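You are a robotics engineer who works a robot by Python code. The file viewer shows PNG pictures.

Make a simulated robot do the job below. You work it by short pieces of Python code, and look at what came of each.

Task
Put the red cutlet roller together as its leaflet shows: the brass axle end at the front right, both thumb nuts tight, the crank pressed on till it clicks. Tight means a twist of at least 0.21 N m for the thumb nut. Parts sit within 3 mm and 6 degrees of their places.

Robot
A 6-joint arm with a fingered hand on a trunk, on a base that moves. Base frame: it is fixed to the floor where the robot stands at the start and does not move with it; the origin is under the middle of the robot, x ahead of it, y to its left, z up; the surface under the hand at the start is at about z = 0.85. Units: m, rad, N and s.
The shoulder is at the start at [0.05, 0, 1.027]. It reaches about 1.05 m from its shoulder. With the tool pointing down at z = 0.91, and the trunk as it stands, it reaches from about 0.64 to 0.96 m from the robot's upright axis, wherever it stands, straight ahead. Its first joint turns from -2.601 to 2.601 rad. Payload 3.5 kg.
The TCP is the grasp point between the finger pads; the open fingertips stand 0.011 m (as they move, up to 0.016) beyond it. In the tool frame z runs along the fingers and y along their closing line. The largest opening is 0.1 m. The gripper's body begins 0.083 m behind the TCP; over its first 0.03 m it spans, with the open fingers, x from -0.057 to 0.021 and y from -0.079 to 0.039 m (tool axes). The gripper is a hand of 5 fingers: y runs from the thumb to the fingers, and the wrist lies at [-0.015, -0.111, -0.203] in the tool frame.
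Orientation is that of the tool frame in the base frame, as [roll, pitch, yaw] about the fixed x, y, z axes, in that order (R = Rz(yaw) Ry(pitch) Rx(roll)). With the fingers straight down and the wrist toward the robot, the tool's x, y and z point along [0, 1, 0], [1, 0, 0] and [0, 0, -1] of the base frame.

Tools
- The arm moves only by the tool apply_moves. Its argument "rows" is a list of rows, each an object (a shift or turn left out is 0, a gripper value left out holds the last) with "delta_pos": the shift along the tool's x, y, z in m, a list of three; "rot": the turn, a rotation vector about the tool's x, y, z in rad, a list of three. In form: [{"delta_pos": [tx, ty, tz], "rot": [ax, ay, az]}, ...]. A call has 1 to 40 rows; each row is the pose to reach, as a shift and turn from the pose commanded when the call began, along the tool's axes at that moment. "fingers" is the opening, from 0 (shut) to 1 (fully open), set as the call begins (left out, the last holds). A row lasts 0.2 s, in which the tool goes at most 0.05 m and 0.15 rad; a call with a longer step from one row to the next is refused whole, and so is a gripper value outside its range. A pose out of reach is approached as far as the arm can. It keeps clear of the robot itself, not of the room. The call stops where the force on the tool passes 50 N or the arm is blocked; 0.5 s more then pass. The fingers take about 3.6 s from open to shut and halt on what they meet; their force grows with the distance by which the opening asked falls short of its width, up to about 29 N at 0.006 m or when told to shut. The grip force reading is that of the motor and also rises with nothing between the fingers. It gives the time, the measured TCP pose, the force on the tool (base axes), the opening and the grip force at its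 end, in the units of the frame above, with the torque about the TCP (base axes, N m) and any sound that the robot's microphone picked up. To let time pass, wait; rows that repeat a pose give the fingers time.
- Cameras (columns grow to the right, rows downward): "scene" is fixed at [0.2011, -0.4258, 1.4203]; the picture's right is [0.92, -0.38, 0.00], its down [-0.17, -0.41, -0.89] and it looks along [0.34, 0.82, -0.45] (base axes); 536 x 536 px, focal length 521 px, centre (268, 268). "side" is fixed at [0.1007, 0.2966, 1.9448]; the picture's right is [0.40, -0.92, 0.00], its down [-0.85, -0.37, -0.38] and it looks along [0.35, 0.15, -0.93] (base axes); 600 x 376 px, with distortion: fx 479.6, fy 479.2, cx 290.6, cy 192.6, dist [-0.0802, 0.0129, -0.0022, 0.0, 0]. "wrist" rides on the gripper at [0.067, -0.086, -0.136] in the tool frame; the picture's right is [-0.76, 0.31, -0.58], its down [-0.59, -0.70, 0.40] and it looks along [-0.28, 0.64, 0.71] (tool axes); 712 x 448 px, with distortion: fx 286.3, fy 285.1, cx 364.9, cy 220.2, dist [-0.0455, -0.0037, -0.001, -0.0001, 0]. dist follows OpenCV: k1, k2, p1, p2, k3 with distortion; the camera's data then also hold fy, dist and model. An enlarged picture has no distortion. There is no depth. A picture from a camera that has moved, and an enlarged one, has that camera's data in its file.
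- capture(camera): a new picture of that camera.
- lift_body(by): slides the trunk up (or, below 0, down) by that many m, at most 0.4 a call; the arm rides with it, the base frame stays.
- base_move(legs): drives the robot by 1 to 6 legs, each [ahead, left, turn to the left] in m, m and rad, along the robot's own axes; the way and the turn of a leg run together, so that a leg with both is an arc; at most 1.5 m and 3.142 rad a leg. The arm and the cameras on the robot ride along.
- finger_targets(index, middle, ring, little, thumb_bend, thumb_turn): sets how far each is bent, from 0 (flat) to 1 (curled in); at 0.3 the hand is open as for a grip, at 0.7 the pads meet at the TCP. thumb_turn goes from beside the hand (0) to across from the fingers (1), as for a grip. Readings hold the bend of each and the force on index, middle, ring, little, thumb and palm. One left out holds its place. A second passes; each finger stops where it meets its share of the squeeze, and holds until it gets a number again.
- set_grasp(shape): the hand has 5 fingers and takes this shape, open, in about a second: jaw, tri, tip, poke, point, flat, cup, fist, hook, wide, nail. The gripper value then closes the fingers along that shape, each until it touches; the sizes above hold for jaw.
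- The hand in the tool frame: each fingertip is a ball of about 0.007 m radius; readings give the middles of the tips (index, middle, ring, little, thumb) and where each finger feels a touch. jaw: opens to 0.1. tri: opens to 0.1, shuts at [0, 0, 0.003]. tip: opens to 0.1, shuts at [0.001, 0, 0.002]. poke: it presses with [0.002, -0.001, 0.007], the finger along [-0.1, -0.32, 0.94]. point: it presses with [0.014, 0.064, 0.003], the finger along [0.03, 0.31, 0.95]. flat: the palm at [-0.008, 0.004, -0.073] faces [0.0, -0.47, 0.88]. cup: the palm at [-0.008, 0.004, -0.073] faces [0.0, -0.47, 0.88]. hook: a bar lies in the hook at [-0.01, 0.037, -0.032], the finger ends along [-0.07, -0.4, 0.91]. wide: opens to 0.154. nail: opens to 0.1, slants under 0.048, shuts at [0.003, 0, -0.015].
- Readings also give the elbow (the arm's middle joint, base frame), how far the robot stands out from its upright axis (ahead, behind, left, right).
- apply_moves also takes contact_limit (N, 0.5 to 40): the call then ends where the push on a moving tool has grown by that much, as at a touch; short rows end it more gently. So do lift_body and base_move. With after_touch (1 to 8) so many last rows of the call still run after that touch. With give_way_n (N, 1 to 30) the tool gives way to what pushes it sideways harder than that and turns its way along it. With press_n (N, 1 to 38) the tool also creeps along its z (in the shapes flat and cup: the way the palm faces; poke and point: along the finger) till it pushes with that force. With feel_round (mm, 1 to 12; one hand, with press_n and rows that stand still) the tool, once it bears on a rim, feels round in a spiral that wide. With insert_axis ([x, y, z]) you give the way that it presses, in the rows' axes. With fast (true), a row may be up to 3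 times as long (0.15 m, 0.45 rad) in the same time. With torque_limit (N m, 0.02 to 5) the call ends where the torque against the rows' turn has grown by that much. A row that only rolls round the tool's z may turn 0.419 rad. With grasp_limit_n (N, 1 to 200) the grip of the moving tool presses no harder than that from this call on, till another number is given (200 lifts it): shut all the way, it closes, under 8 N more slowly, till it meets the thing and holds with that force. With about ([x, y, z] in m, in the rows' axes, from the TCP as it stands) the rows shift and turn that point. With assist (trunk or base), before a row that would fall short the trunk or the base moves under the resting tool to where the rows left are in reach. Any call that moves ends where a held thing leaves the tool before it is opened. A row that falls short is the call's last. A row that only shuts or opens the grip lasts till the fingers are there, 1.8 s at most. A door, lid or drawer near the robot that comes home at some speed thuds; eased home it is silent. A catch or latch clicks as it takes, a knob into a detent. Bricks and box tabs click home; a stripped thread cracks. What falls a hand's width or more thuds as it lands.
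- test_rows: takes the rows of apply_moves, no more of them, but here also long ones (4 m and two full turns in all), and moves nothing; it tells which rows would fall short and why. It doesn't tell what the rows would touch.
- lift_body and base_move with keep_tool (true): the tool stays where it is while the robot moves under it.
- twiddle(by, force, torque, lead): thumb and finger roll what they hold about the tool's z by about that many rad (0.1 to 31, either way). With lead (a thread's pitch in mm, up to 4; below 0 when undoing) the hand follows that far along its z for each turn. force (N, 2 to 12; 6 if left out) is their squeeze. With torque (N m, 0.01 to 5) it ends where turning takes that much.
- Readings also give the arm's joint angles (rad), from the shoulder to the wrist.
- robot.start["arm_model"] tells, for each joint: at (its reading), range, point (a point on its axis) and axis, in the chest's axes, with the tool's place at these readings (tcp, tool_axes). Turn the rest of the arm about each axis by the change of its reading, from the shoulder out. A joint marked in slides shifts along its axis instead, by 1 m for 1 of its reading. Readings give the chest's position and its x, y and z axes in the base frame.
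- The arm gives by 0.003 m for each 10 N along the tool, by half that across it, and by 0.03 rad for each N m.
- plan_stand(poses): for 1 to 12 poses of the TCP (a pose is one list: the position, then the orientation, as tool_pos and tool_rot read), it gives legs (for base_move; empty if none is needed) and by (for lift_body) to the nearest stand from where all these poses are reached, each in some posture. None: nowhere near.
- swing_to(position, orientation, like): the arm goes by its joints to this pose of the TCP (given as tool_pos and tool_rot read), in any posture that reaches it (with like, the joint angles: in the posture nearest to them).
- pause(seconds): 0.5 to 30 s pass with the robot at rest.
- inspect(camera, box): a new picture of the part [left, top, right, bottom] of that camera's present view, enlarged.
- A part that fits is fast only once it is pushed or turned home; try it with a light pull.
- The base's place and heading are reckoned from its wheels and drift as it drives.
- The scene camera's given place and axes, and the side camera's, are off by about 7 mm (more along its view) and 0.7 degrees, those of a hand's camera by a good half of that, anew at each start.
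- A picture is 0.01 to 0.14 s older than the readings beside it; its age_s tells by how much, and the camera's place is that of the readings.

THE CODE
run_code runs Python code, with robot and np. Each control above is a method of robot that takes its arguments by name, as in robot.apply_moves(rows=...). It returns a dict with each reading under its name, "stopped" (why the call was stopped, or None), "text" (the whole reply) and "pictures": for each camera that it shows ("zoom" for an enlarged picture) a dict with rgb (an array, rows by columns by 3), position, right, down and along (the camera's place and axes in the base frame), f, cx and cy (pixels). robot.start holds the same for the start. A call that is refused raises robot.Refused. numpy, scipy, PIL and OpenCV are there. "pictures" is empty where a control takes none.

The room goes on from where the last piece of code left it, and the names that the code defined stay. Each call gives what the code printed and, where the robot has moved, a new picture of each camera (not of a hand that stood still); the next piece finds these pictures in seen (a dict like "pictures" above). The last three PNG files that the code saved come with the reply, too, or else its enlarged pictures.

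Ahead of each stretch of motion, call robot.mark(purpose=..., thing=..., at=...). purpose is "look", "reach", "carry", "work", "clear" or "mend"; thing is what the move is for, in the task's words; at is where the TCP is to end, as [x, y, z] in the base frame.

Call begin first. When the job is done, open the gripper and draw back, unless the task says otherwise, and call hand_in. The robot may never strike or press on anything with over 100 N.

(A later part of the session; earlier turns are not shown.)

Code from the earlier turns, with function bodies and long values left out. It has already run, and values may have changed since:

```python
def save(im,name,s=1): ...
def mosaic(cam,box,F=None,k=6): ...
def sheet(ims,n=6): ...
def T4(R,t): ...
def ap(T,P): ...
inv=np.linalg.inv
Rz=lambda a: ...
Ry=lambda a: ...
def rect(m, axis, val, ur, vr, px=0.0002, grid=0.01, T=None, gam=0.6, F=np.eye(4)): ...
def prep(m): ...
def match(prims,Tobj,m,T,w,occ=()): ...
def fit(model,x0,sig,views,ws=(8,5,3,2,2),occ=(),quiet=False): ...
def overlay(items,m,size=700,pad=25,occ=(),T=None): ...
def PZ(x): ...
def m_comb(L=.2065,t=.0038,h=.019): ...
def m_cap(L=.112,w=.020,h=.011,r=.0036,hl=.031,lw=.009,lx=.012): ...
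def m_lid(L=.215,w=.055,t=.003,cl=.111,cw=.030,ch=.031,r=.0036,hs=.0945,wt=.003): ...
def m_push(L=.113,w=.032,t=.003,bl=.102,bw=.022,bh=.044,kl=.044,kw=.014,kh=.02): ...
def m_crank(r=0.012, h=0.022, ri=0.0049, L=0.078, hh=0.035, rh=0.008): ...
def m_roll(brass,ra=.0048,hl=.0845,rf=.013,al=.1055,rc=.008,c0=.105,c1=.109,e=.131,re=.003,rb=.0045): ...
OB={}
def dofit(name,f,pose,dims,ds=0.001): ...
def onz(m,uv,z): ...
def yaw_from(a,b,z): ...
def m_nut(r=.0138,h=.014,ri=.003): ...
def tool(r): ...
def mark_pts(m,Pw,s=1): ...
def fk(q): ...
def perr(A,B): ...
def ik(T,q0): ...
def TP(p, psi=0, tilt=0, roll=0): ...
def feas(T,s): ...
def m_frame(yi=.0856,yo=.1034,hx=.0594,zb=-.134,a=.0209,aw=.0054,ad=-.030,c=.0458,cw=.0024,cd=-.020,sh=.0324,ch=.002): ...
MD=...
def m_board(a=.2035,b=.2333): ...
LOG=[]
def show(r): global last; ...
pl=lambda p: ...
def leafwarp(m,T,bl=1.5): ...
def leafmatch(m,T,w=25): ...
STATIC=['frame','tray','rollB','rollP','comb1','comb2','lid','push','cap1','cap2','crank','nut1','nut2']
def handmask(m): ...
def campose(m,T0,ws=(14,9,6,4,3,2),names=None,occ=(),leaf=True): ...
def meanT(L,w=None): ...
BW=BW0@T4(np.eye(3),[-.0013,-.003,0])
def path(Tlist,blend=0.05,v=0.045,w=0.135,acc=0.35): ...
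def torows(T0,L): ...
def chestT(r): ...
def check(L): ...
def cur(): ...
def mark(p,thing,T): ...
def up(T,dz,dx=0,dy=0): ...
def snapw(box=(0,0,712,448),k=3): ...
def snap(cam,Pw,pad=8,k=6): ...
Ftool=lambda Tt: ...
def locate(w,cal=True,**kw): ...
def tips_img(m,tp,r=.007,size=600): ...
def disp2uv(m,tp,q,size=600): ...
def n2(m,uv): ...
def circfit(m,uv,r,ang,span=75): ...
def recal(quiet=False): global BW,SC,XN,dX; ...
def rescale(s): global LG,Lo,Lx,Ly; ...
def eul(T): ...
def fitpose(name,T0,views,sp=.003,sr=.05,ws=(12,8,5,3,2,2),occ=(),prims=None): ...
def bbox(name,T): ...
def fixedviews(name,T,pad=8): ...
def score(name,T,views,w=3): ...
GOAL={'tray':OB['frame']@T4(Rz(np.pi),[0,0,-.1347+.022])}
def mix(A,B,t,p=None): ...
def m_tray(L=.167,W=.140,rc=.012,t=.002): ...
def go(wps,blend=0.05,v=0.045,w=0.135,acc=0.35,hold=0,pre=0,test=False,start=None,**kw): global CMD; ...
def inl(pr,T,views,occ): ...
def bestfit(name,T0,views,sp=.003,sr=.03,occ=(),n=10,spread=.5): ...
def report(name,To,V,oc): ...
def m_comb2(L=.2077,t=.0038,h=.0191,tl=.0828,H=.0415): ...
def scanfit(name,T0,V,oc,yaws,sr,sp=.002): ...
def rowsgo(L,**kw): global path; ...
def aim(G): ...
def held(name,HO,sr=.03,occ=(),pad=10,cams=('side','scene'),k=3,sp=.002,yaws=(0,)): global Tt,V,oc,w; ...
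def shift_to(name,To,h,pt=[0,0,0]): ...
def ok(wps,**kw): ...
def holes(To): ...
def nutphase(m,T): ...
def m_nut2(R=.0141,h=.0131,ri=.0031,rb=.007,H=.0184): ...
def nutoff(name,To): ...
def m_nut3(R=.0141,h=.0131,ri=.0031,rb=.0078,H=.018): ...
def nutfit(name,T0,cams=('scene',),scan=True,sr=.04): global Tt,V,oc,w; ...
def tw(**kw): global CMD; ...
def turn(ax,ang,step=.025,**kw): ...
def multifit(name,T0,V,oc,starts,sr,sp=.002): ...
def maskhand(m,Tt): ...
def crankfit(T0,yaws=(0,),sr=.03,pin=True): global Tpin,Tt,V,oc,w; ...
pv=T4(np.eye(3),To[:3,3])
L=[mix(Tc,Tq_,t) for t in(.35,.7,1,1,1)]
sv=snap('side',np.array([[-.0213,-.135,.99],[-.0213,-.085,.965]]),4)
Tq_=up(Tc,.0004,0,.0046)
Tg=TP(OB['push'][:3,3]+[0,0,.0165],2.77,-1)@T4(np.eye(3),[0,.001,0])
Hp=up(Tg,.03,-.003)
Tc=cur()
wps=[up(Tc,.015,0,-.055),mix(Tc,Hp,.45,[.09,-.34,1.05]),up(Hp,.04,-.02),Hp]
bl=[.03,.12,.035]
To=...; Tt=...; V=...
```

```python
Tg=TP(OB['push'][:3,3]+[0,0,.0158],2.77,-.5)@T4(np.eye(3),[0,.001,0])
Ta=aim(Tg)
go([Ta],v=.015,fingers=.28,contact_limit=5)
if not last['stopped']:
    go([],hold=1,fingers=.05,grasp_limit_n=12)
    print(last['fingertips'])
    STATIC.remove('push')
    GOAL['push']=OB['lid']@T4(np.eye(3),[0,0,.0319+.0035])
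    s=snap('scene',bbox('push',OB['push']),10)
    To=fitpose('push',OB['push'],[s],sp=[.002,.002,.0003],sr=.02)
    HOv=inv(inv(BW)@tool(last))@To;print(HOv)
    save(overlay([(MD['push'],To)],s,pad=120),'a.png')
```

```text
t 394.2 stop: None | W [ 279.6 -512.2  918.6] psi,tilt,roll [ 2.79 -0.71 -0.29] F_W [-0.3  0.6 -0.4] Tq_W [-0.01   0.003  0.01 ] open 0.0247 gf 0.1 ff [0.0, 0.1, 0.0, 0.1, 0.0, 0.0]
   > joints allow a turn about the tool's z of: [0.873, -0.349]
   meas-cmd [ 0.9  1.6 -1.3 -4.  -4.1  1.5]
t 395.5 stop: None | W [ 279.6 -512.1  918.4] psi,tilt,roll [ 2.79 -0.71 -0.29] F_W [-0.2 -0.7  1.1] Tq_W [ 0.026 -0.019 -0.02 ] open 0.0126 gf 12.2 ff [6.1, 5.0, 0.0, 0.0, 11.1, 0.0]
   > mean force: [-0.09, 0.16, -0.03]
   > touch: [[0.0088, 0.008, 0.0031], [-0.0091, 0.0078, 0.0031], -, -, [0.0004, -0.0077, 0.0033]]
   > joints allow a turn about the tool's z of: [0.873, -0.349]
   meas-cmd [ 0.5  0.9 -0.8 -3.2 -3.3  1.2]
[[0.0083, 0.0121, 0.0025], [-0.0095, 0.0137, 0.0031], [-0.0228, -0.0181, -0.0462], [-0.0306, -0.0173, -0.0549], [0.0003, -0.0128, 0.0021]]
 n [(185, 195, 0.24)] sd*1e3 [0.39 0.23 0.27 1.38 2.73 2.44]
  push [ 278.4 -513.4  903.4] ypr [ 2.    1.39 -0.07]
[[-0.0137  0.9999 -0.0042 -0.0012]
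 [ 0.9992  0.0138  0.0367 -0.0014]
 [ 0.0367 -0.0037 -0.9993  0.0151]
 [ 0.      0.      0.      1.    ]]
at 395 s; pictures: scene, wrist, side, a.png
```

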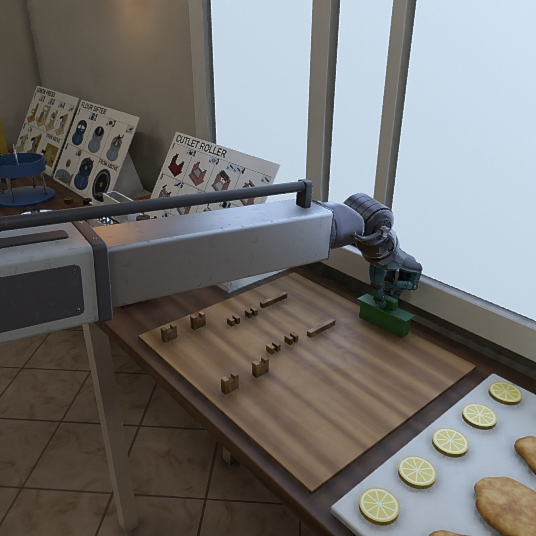

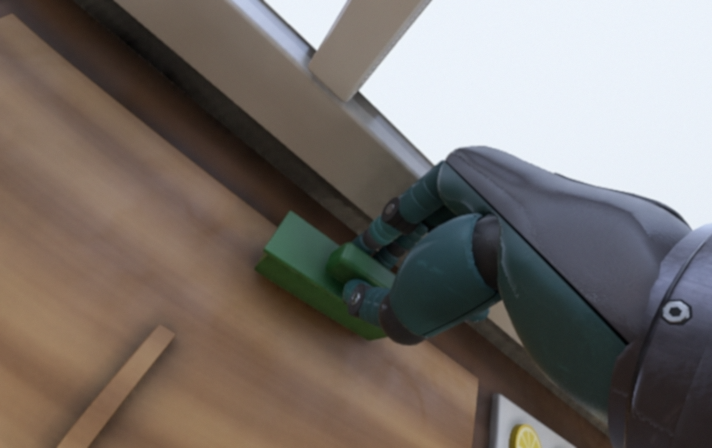

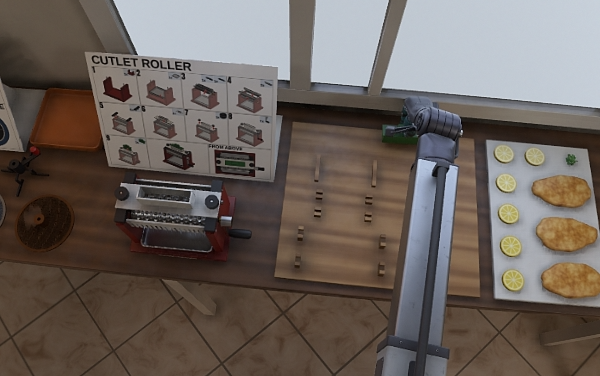

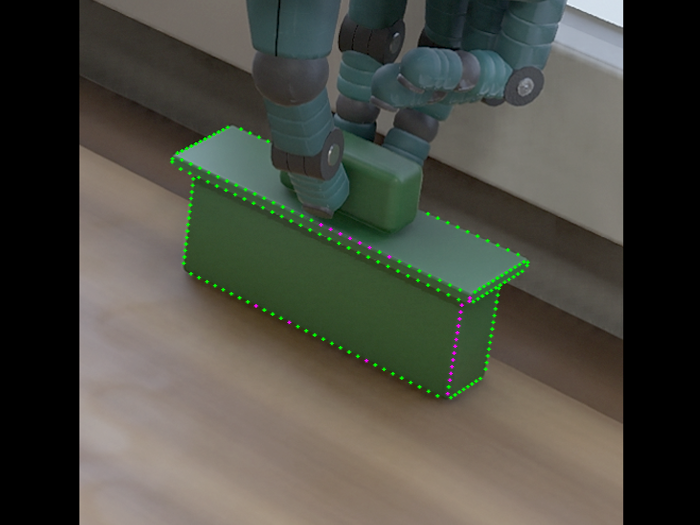

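```python
HOv=T4(HOv[:3,:3],[-.0008,0,.0155])
Tp=GOAL['push']@inv(HOv);Tp=mix(Tp,TP(Tp[:3,3]),.4)
H=up(Tp,.0396+.008);Tc=cur()
wps=[up(Tc,.07,-.012),mix(Tc,H,.6,[.085,-.31,1.125]),up(H,.03,0,-.015),H];bl=[.04,.1,.03]
for T in path([Tc]+wps,blend=bl): print(np.round(T[:3,3],3),'lead bottom',np.round(ap(T@HOv,[0,.052,-.043]),3))
if ok(wps,blend=bl):
    mark('carry','pusher',Tp)
    go(wps,blend=bl)
    To=held('push',HOv,sr=.04,yaws=(-3,0,3),cams=('scene',))
    print('bottom off',np.round((ap(To,[0,0,-.043])-ap(GOAL['push'],[0,0,-.0035]))*1000,1))
    Tl=fitpose('lid',OB['lid'],V,sp=.001,sr=.005,occ=[(MD['push'],To),(MD['nut1'],OB['nut1']),(MD['nut2'],OB['nut2'])])
```

```text
[ 0.277 -0.513  0.931] lead bottom [ 0.275 -0.461  0.873]
[ 0.272 -0.512  0.958] lead bottom [ 0.27  -0.461  0.9  ]
[ 0.256 -0.5    0.994] lead bottom [ 0.254 -0.448  0.936]
[ 0.23  -0.471  1.016] lead bottom [ 0.228 -0.42   0.958]
[ 0.204 -0.442  1.036] lead bottom [ 0.201 -0.391  0.978]
[ 0.177 -0.412  1.056] lead bottom [ 0.175 -0.361  0.998]
[ 0.15  -0.383  1.076] lead bottom [ 0.149 -0.331  1.018]
[ 0.124 -0.352  1.095] lead bottom [ 0.123 -0.3    1.037]
[ 0.101 -0.317  1.111] lead bottom [ 0.1   -0.266  1.052]
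[ 0.081 -0.279  1.122] lead bottom [ 0.08  -0.228  1.064]
[ 0.065 -0.238  1.13 ] lead bottom [ 0.064 -0.187  1.071]
[ 0.052 -0.195  1.133] lead bottom [ 0.051 -0.144  1.075]
[ 0.04  -0.153  1.136] lead bottom [ 0.039 -0.101  1.078]
[ 0.027 -0.11   1.139] lead bottom [ 0.027 -0.059  1.081]
[ 0.015 -0.067  1.142] lead bottom [ 0.015 -0.016  1.084]
[ 0.004 -0.027  1.143] lead bottom [0.004 0.024 1.084]
[-0.    -0.006  1.127] lead bottom [-0.     0.046  1.068]
[-0.     0.     1.116] lead bottom [-0.     0.052  1.058]
 rows 18 q end [-1.0108  1.7848  0.      0.1833 -0.4283 -1.268   0.7093] margin [1.5548 0.5732 0.0269 2.434  0.7135 2.2927]
every row is in reach

t 400.1 stop: None | W [  -0.2   -0.1 1116.8] psi,tilt,roll [ 0.79 -1.05 -0.06] F_W [ 0.3 -1.3 -1.4] Tq_W [-0.016 -0.016  0.02 ] open 0.0115 gf 12.4 ff [6.2, 5.0, 0.1, 0.1, 11.2, 0.0]
   > touch: [[0.0082, 0.0066, 0.0032], [-0.0096, 0.0082, 0.0029], -, -, [-0.0014, -0.0088, 0.0026]]
   > joints allow a turn about the tool's z of: [1.222, -1.571]
   meas-cmd [ 0.2 -0.5  0.7  0.9  2.4  5.3]
 campose leaf 89 {'frame': (174, 0.34), 'board': (11, 1.35), 'tray': (87, 0.92), 'rollB': (15, 0.61), 'comb1': (10, 0.45), 'comb2': (66, 0.84), 'cap1': (74, 0.52), 'cap2': (51, 0.59), 'lid': (202, 0.69), 'nut1': (104, 0.33), 'nut2': (104, 0.35), 'crank': (12, 0.49)} d [ 0.7 -0.7 -0.4 -0.8 -1.2  0.2] sd [0.1  0.08 0.04 0.2  0.29 0.2 ]
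 vis tool [  -0.5    0.4 1117.3] minus cmd [-0.2  0.2  0.8 -1.6  1.6  5. ] minus read [ 0.3  0.   0.8  0.8  1.3 -0.1]
[(196, 0), (194, 3), (106, -3)]
  scores [195, 195, 194, 194, 193]
 n [(178, 191, 0.57), (129, 164, 0.67)] sd*1e3 [0.06 0.05 0.07 1.37 1.76 1.23]
  push [  -0.9   -0.4 1102.3] ypr [ 2.56  0.13 -0.48]
  off goal mm [-1.1 -0.  49.3] deg [-0.53  0.    2.55]
bottom off [-1.2 -0.4  9.8]
 n [(237, 237, 0.32), (212, 217, 0.36)] sd*1e3 [0.04 0.04 0.06 0.73 1.47 0.53]
  lid [  -0.2   -0.3 1017.6] ypr [-0.16  0.06  0.05]
at 400 s; pictures: scene, wrist, side, a.png
```

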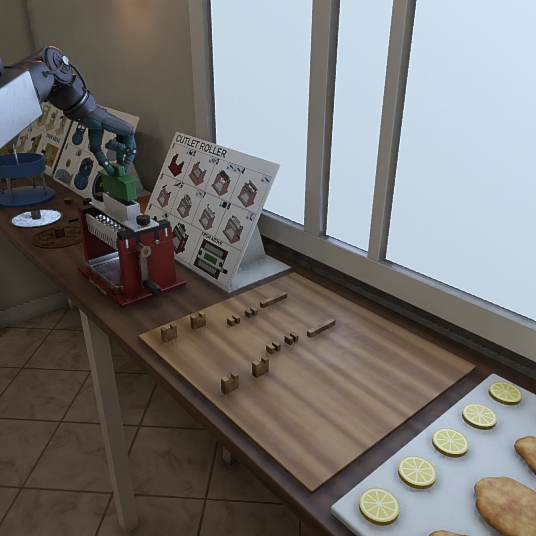

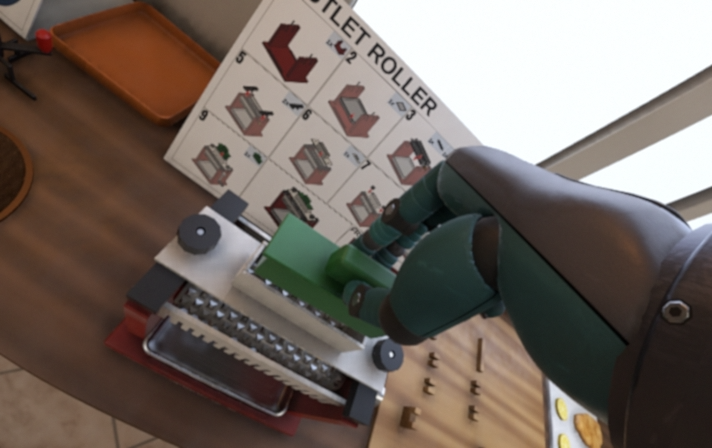

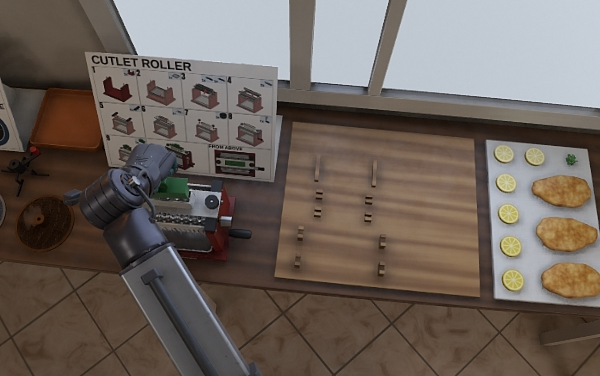

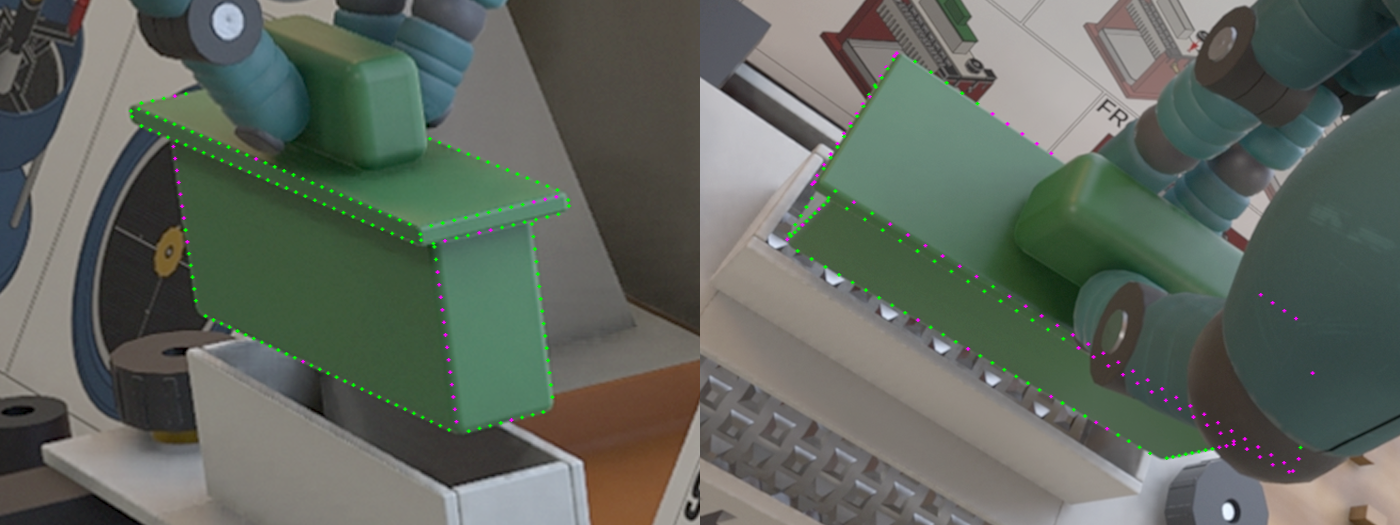

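```python
OB['lid']=Tl.copy();GOAL['push']=Tl@T4(np.eye(3),[0,0,.0319+.0035])
HOv=inv(Tt)@To
Gc=GOAL['push']@T4(Rz(np.radians(-.4)),[0,0,0])
Tc=cur();Tend=Gc@inv(To)@Tc
L=[mix(Tc,up(Tend,.046),.5),up(Tend,.046)]+[up(Tend,h) for h in(.043,.040,.037,.033,.028,.023,.018,.013,.009,.006,.0035,.0015,0,-.0015,-.003)]
rowsgo(L,contact_limit=3)
To=held('push',HOv,sr=.02,yaws=(-1,0,1),cams=('scene',))
```

```text
t 402.1 stop: stopped in row 7: the force on the tool changed by as much as was asked; the commanded pose now lies on the row's line, as far along as the tool got | W [  -0.8    0.3 1102.6] psi,tilt,roll [-2.55 -1.4   0.28] F_W [-0.2 -0.2 -0.4] Tq_W [-0.019  0.006  0.05 ] open 0.0117 gf 11.8 ff [6.3, 5.3, 0.1, 0.0, 11.5, 0.0]
   > touch: [[0.0078, 0.0071, 0.0033], [-0.0089, 0.0083, 0.0028], -, -, [-0.0013, -0.009, 0.0032]]
   > joints allow a turn about the tool's z of: [1.222, -1.745]
   > stopped in row 7: the force on the tool changed by as much as was asked; the commanded pose now lies on the row's line, as far along as the tool got
   meas-cmd [-1.3  0.3  0.1 -2.7 -2.9  0.7]
 campose leaf 91 {'frame': (174, 0.47), 'board': (10, 0.65), 'tray': (86, 0.98), 'rollB': (15, 0.65), 'comb1': (10, 0.09), 'comb2': (63, 0.74), 'cap1': (75, 0.62), 'cap2': (50, 0.56), 'lid': (205, 0.51), 'nut1': (103, 0.49), 'nut2': (70, 0.3), 'crank': (9, 0.51)} d [ 0.9 -0.5 -0.4 -0.5 -0.9 -0.2] sd [0.09 0.07 0.04 0.2  0.28 0.2 ]
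 vis tool [  -0.5   -0.6 1103.7] minus cmd [-0.4 -0.8  1.1 -2.3 -0.4 -0.6] minus read [ 0.2 -0.2  0.9  0.4  0.9  0.2]
[(144, -1), (143, 0), (142, 1)]
  scores [144, 144, 143, 143, 143]
 n [(146, 149, 0.47), (93, 127, 0.76)] sd*1e3 [0.06 0.05 0.08 1.56 3.08 1.32]
  push [  -0.8   -1.2 1088.6] ypr [-0.54 -0.24  0.89]
  off goal mm [-0.7 -0.8 35.6] deg [ 0.84 -0.3  -0.38]
at 402 s; pictures: scene, wrist, side, a.png
```

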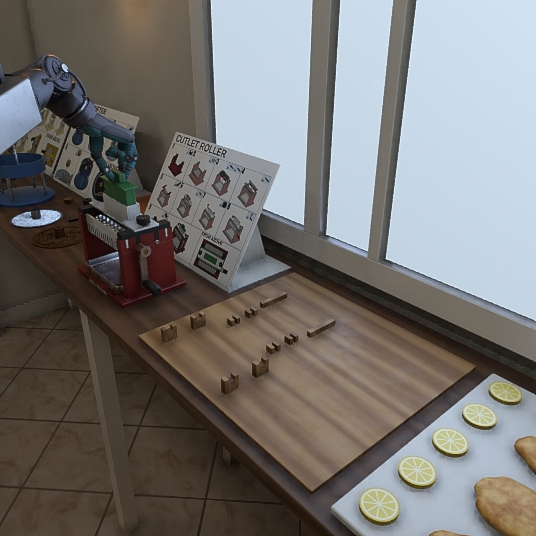

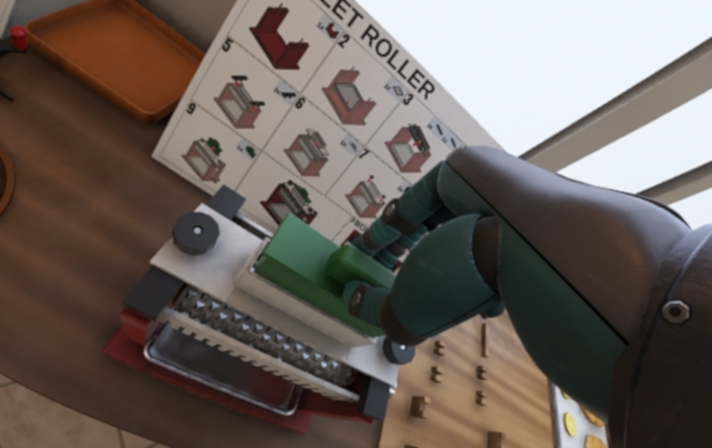

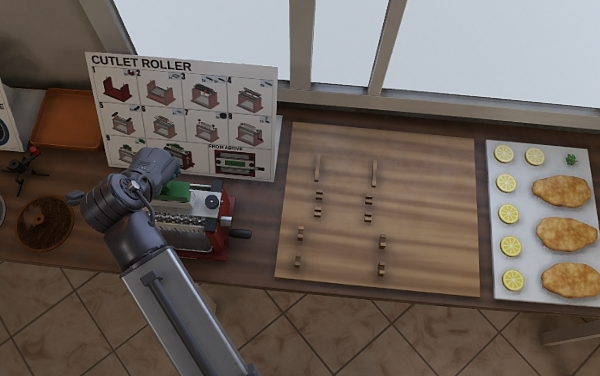

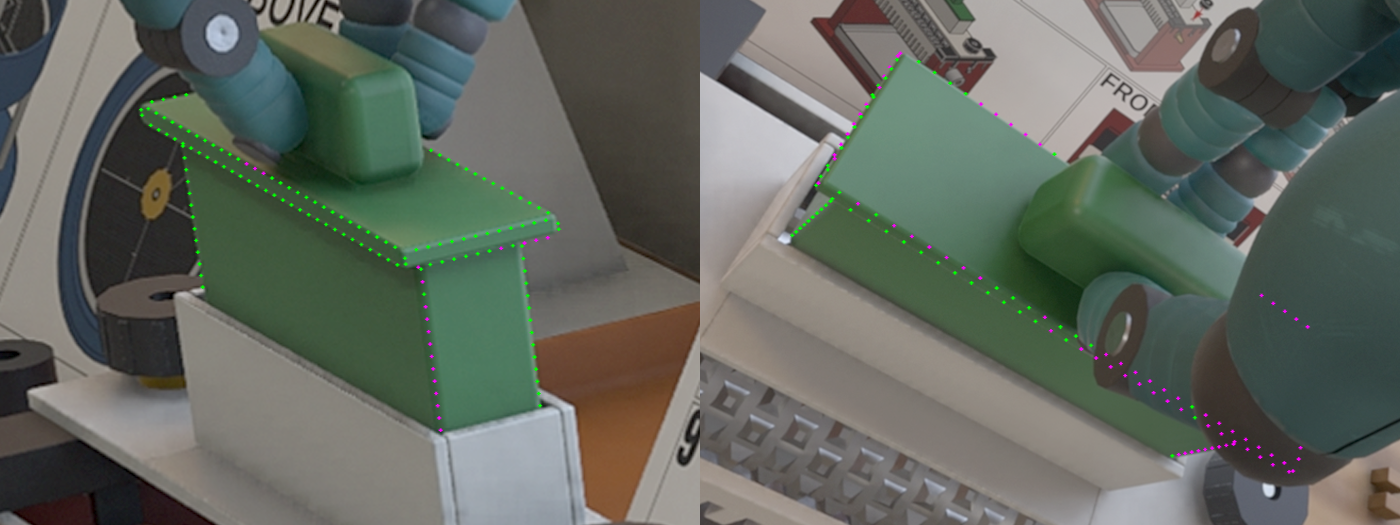

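```python
HOv=inv(Tt)@To
Tc=cur();Tend=GOAL['push']@inv(To)@Tc
Tend=mix(Tend,up(Tc,-.0356),.3)
L=[up(Tend,h) for h in(.033,.029,.024,.019,.014,.010,.007,.0045,.0025,.001,-.0005,-.002,-.0035)]
rowsgo(L,contact_limit=3.5)
To=held('push',HOv,sr=.02,yaws=(-1,0,1),cams=('scene',))
```

```text
t 405.3 stop: stopped in row 13: the force on the tool changed by as much as was asked; the commanded pose now lies on the row's line, as far along as the tool got | W [   0.9   -0.2 1066.9] psi,tilt,roll [-2.6  -1.05 -0.12] F_W [-0.8 -1.   1.3] Tq_W [ 0.035 -0.022 -0.   ] open 0.0117 gf 12.3 ff [6.3, 5.3, 0.0, 0.0, 11.9, 0.0]
   > touch: [[0.0083, 0.0072, 0.0032], [-0.0088, 0.0082, 0.0023], -, -, [-0.0011, -0.0087, 0.0026]]
   > joints allow a turn about the tool's z of: [1.396, -1.745]
   > stopped in row 13: the force on the tool changed by as much as was asked; the commanded pose now lies on the row's line, as far along as the tool got
   meas-cmd [ 0.5 -1.2  0.   1.4  0.3 -5.1]
 campose leaf 89 {'frame': (176, 0.5), 'board': (7, 2.08), 'tray': (89, 0.94), 'rollB': (15, 0.59), 'comb1': (8, 0.21), 'comb2': (64, 0.75), 'cap1': (74, 0.67), 'cap2': (51, 0.47), 'lid': (117, 0.75), 'nut1': (103, 0.42), 'nut2': (76, 0.31), 'crank': (4, 0.2)} d [ 0.3  0.2 -0.   0.3 -2.3 -1.2] sd [0.07 0.06 0.03 0.18 0.26 0.19]
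 vis tool [   0.7    0.  1068. ] minus cmd [ 0.1 -0.3  1.1 -0.1  1.1 -4.2] minus read [-0.1 -0.  -0.1  0.9  1.4  1.9]
[(131, -1), (131, 0), (130, 1)]
  scores [132, 131, 131, 83, 78]
 n [(107, 107, 0.27), (70, 107, 0.43)] sd*1e3 [0.08 0.06 0.1  1.94 4.18 1.7 ]
  push [  -0.    -0.8 1053.3] ypr [-0.72  0.63  0.03]
  off goal mm [ 0.1 -0.4  0.3] deg [-0.01  0.58 -0.56]
at 405 s; pictures: scene, wrist, side, a.png
```

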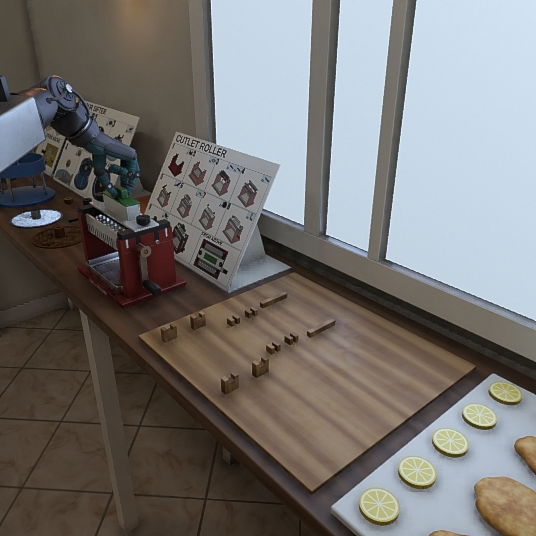

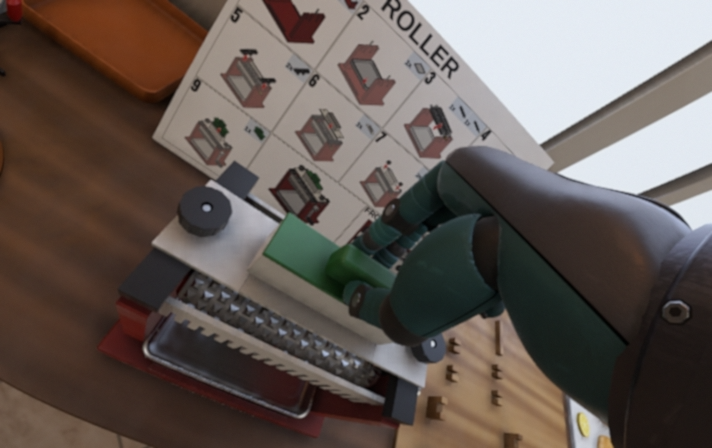

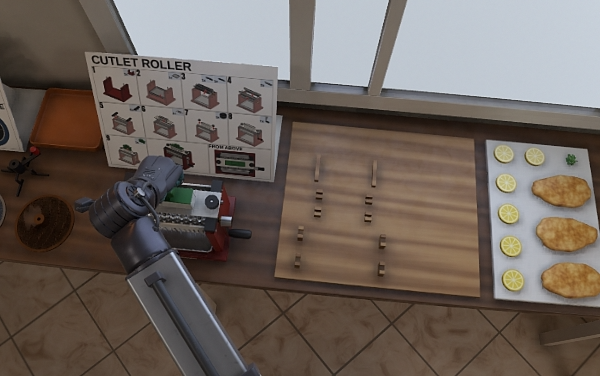

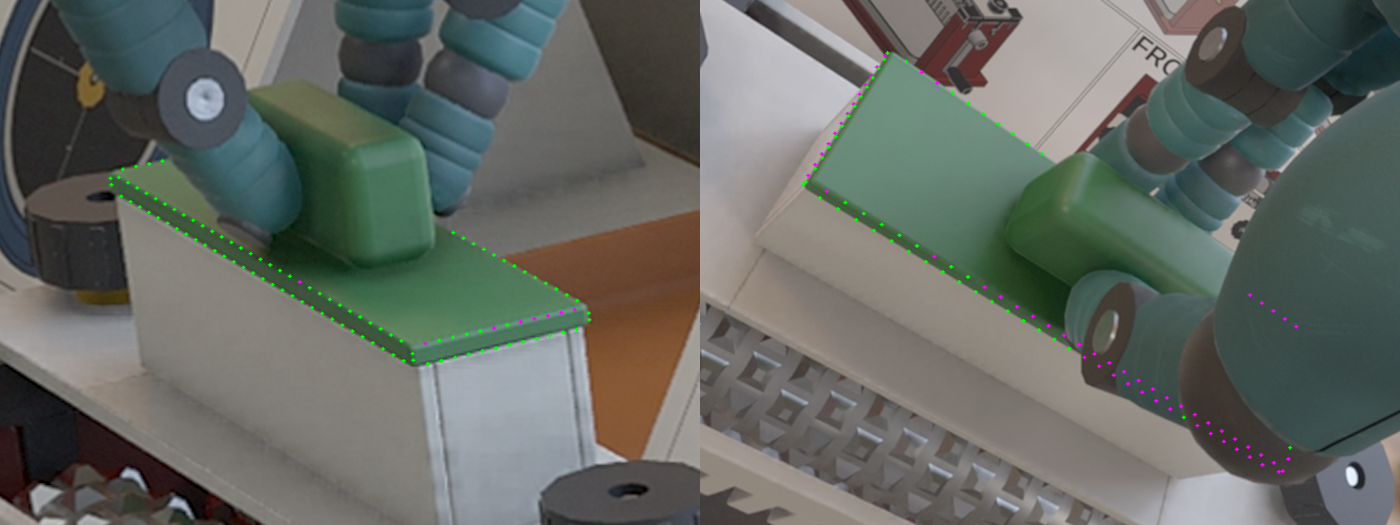

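```python
OB['push']=To.copy();STATIC.append('push')
E=TP([-.04,-.19,1.2],10)
mark('clear','pusher',E)
go([],hold=1,fingers=.3)
Tc=cur();wps=[up(Tc,.07),E]
if ok(wps,blend=.04):
    go(wps,blend=.04,v=.028,fingers=1.0,grasp_limit_n=200)
    Pall=np.vstack([bbox(n,OB[n]) for n in STATIC if n!='board'])
    w=snapw(k=4);Tt=locate(w,cal=False)
    V=[snap(c,Pall,8) for c in('side','scene')]+[w]
    FIN={}
    for n in STATIC:
        if n=='board': continue
        oc=[(MD[j],OB[j]) for j in STATIC if j not in(n,'board')]
        try:
            FIN[n]=fitpose(n,OB[n],V,sp=.0015,sr=.015,ws=(6,4,3,2),occ=oc)
            e=perr(FIN[n],GOAL.get(n,OB[n]));print('     off',np.round(e[:3]*1000,1),np.round(np.degrees(e[3:]),1))
        except Exception as ex: print(n,'fail',ex)
    save(V[0],'a.png');save(V[1],'b.png',1.3)
    save(sheet([overlay([(MD[n],FIN[n]) for n in FIN],m,pad=30,occ=[(MD[n],FIN[n]) for n in FIN]) for m in V],2),'c.png')
```

```text
t 407.0 stop: None | W [  -0.1   -0.2 1067.5] psi,tilt,roll [-2.59 -1.05 -0.23] F_W [ 0.  -0.2  0.3] Tq_W [ 0.026 -0.019 -0.   ] open 0.0317 gf 0.2 ff [0.0, 0.0, 0.1, 0.0, 0.0, 0.1]
   > mean force: [0.31, 0.25, 0.62]
   > joints allow a turn about the tool's z of: [1.396, -1.745]
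   meas-cmd [-0.8 -0.6  0.6 -0.9  0.3 -4.1]
 rows 9 q end [-0.7282  1.9901  0.      0.0773 -0.1482 -1.3601  0.2252] margin [1.5518 0.4184 0.0773 2.4025 0.647  2.2175]
every row is in reach

t 409.9 stop: None | W [ -39.1 -191.2 1200.1] psi,tilt,roll [9.95 0.05 0.23] F_W [ 0.2  0.4 -0.7] Tq_W [0.006 0.019 0.01 ] open 0.0992 gf 0.1 ff [0.0, 0.0, 0.1, 0.1, 0.0, 0.1]
   > joints allow a turn about the tool's z of: [1.396, -1.047]
   meas-cmd [ 0.9 -1.2  0.1  3.8  1.6 -0.9]
 campose leaf 138 {'frame': (226, 0.23), 'board': (73, 0.25), 'tray': (75, 1.2), 'rollP': (17, 0.45), 'rollB': (25, 0.68), 'comb1': (35, 0.97), 'comb2': (58, 0.82), 'cap1': (80, 0.5), 'cap2': (76, 0.5), 'lid': (154, 0.93), 'nut1': (101, 0.47), 'nut2': (104, 0.6), 'crank': (135, 0.73), 'push': (118, 1.16)} d [ 0.5 -0.6 -0.6 -2.1 -1.1 -1. ] sd [0.09 0.08 0.05 0.16 0.18 0.13]
 vis tool [ -40.2 -190.6 1199.9] minus cmd [-0.6 -0.  -0.1  2.1  1.3 -0.8] minus read [-0.1  0.   0.7 -0.9  2.4 -0.1]
 n [(251, 275, 0.24), (282, 283, 0.27), (229, 231, 0.29)] sd*1e3 [0.05 0.07 0.11 0.68 0.58 0.19]
  frame [  -0.3   -0.2 1001.5] ypr [0.02 0.02 0.02]
     off [-0.1 -0.1  0. ] [ 0.  0. -0.]
 n [(83, 83, 0.5), (95, 107, 0.74), (75, 81, 0.51)] sd*1e3 [0.06 0.13 0.28 3.04 3.69 1.14]
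  tray [ -0.8   0.5 889.4] ypr [-179.62   -0.66    0.48]
     off [-0.5  0.6  0.7] [-0.5  0.6  0.4]
 n [(18, 19, 0.72), (22, 26, 0.47), (16, 16, 0.75)] sd*1e3 [ 1.05  0.11  1.03  9.89 15.    9.96]
  rollP [ 19.9  -1.3 977. ] ypr [0.16 0.01 0.2 ]
     off [-0.8 -1.3  0.5] [0.2 0.  0.1]
 n [(22, 28, 1.09), (1, 2, 1.69), (35, 35, 0.3)] sd*1e3 [ 0.29  0.21  0.78  6.78 15.    2.39]
  rollB [-21.8  -0.7 974.9] ypr [ 0.37  0.01 -0.88]
     off [-0.6 -0.4 -1.7] [-1.  62.  -0.1]
 n [(54, 54, 0.16), (22, 22, 0.15), (37, 37, 0.47)] sd*1e3 [ 0.18  0.21  0.37  3.72 10.12  1.59]
  comb1 [  45.4    0.4 1002.1] ypr [ 0.08 -0.07  0.41]
     off [-0.4  0.4  1.7] [ 0.4 -0.1  0.1]
 n [(60, 64, 0.28), (70, 70, 0.17), (59, 59, 0.23)] sd*1e3 [0.05 0.16 0.12 1.76 4.39 0.7 ]
  comb2 [ -46.     0.3 1001. ] ypr [ 0.09  0.47 -0.07]
     off [ 0.3  0.3 -0.1] [-0.1  0.5  0.1]
 n [(82, 82, 0.16), (57, 58, 0.17), (80, 80, 0.35)] sd*1e3 [0.07 0.06 0.11 1.69 4.44 1.19]
  cap1 [   0.3   94.5 1013.7] ypr [90.   -0.61  0.25]
     off [ 0.5 -0.5  0.3] [ 0.6  0.2 -0. ]
 n [(95, 100, 0.29), (117, 117, 0.24), (77, 77, 0.49)] sd*1e3 [0.05 0.05 0.07 1.32 4.67 0.85]
  cap2 [  -0.3  -95.3 1013.7] ypr [90.02 -0.66  0.17]
     off [-0.1 -0.2  0.1] [0.7 0.2 0. ]
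 n [(148, 172, 0.51), (178, 178, 0.35), (166, 169, 0.48)] sd*1e3 [0.04 0.05 0.07 0.56 1.98 0.44]
  lid [  -0.3   -1.  1017.8] ypr [-0.25 -0.21  0.09]
     off [-0.1 -0.9  0.5] [ 0.1 -0.2 -0.3]
 n [(106, 106, 0.24), (69, 69, 0.14), (101, 106, 0.23)] sd*1e3 [ 0.05  0.07  0.08  4.1   4.83 10.44]
  nut1 [  -0.2   95.  1035.8] ypr [-2.88  0.13  0.06]
     off [ 0.1  0.  -0.3] [  0.    0.1 -12.9]
 n [(103, 106, 0.43), (117, 117, 0.18), (104, 105, 0.34)] sd*1e3 [ 0.05  0.04  0.05  4.77  4.46 11.03]
  nut2 [  -0.1  -94.9 1035.8] ypr [82.34  0.16 -0.04]
     off [ 0.1  0.1 -0.4] [ -0.2  -0.  -10.3]
 n [(37, 142, 1.01), (141, 142, 0.23), (132, 142, 0.51)] sd*1e3 [0.07 0.06 0.05 3.74 1.56 1.58]
  crank [ -21.3 -132.8  976.6] ypr [-172.33   89.21  -82.33]
     off [ 0.  -0.2 -0. ] [-0.1  0.8  0. ]
 n [(132, 132, 0.24), (113, 113, 0.23), (119, 119, 0.2)] sd*1e3 [0.04 0.05 0.07 1.05 3.26 0.89]
  push [  -0.4   -1.2 1053.5] ypr [-0.77  0.57  0.03]
     off [-0.3 -0.9  0.5] [-0.   0.5 -0.6]
at 410 s; pictures: scene, wrist, side, a.png, b.png, c.png
```

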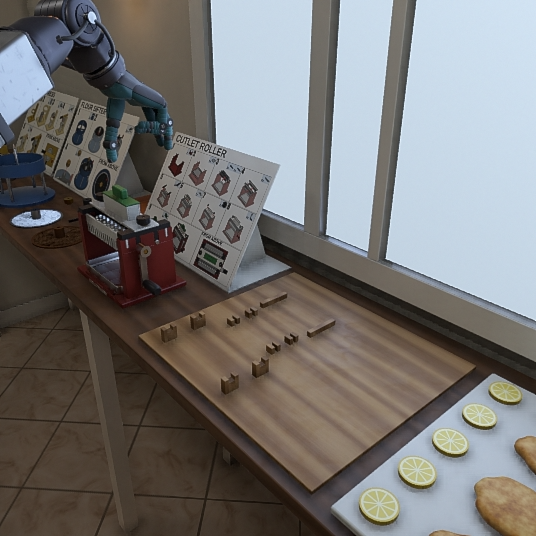

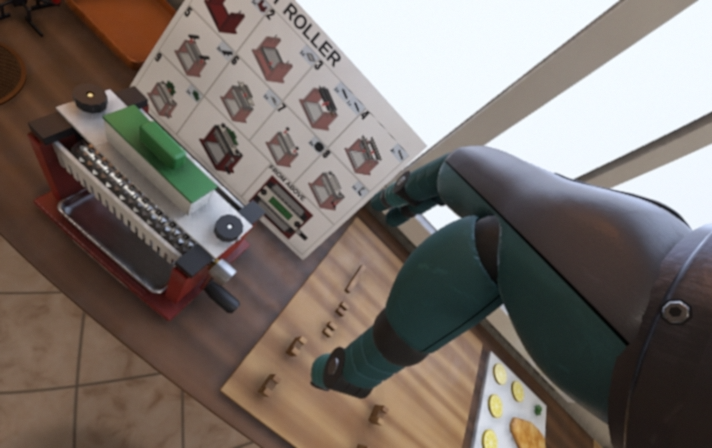

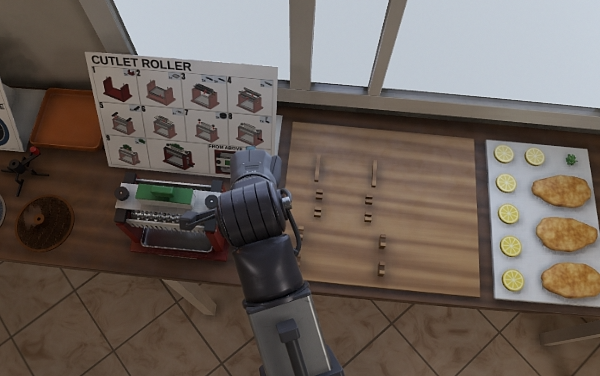

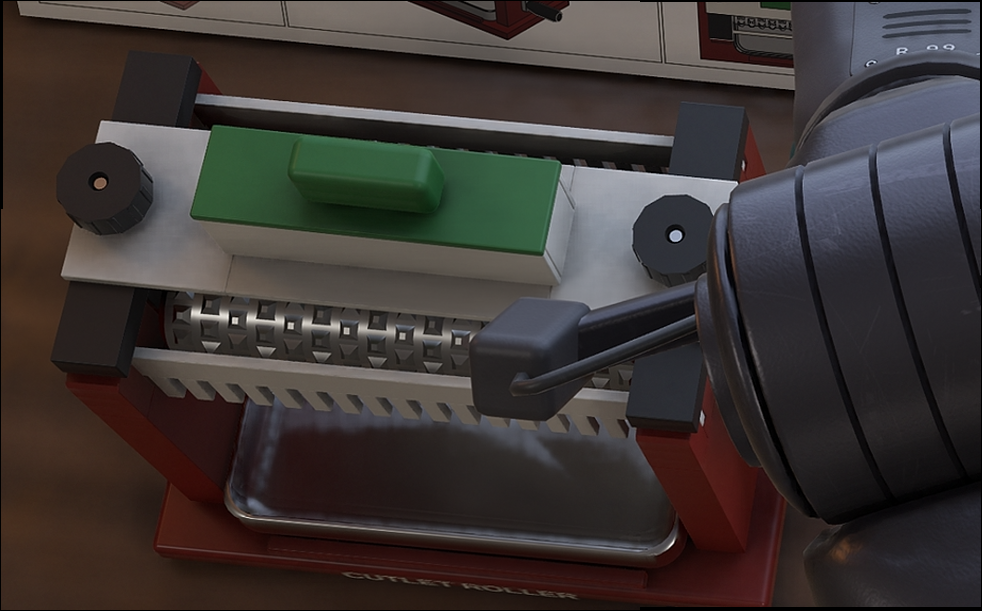

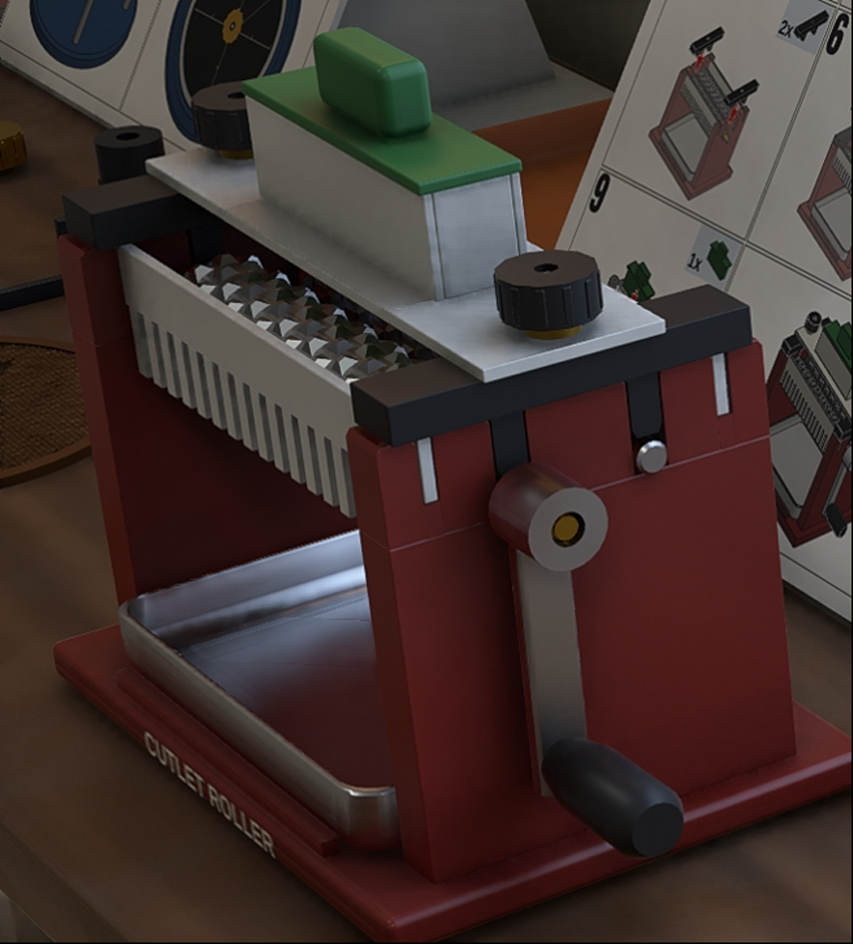

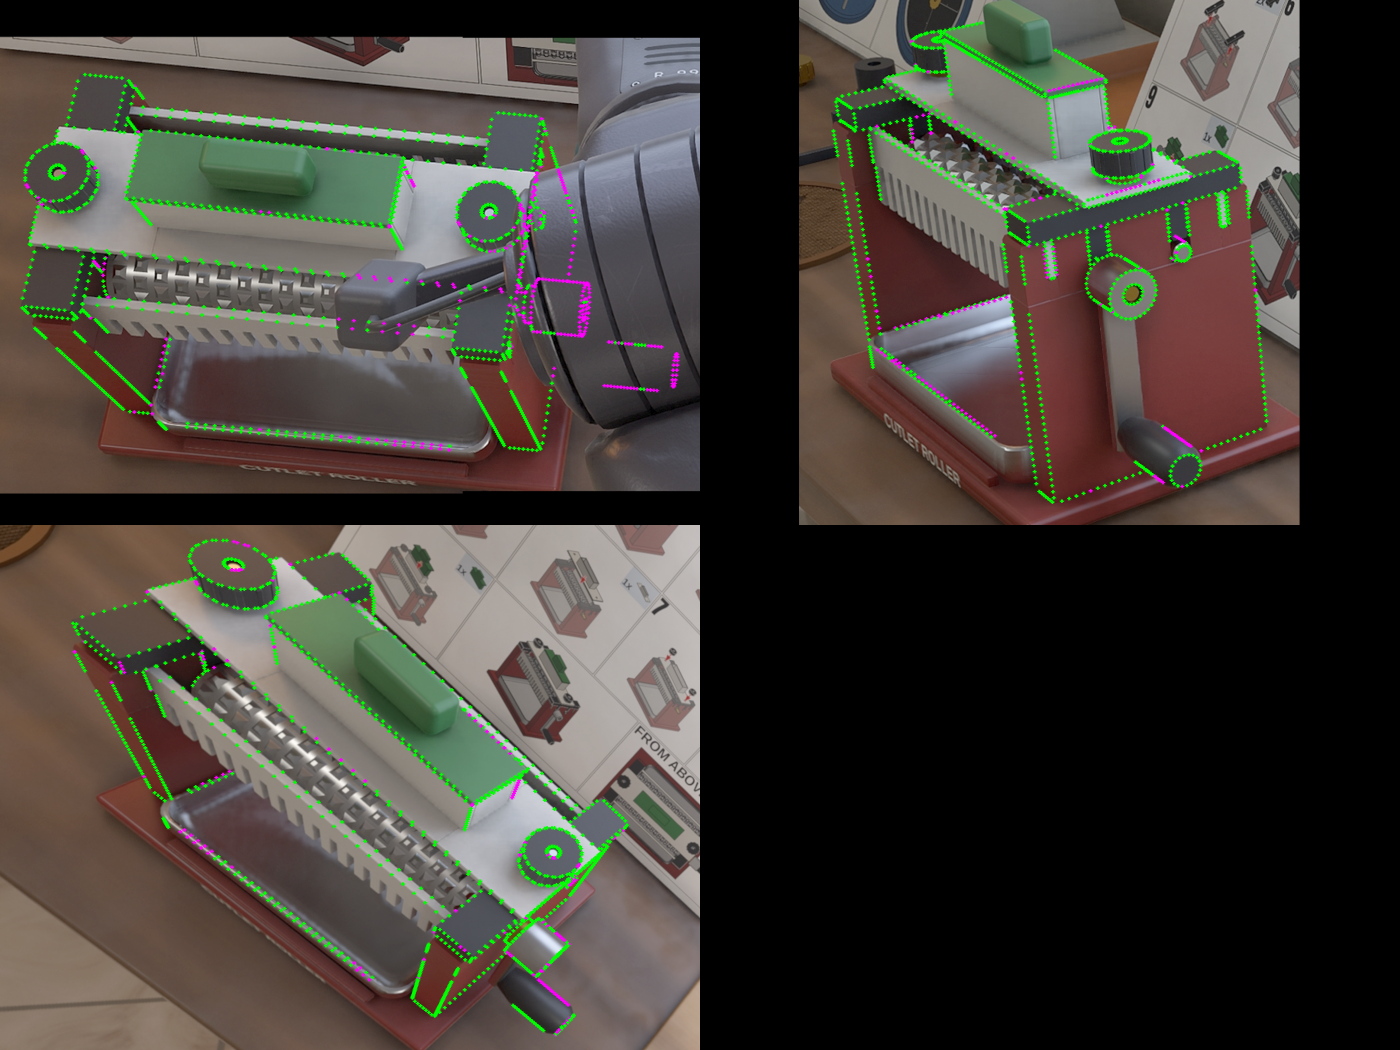

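```python
print('nut1 then/now',eul(OB['nut1']),eul(FIN['nut1']),OB['nut1'][2,3],FIN['nut1'][2,3])
print('nut2 then/now',eul(OB['nut2']),eul(FIN['nut2']),OB['nut2'][2,3],FIN['nut2'][2,3])
print([(l['time_s'],x) for l in LOG for x in l['text'].split('\n') if 'heard' in x])
print('max end force',max(np.linalg.norm(l['force']) for l in LOG))
s0=robot.start['pictures']
save(np.hstack([s0['scene']['rgb'],seen['scene']['rgb']]),'a.png',1.3)
save(np.hstack([s0['side']['rgb'],seen['side']['rgb']]),'b.png',1.25)
save(mosaic('scene',[150,190,250,285]),'c.png',1.6)
```

```text
nut1 then/now [-3.4   0.53 -0.22] [-2.88  0.13  0.06] 1.0355000547976032 1.0358040938705233
nut2 then/now [81.87 -0.07  0.16] [82.34  0.16 -0.04] 1.035678149231665 1.0357737505536984
[(382.8, 'heard: snap')]
max end force 17.076592165886026
at 410 s; pictures: a.png, b.png, c.png
```

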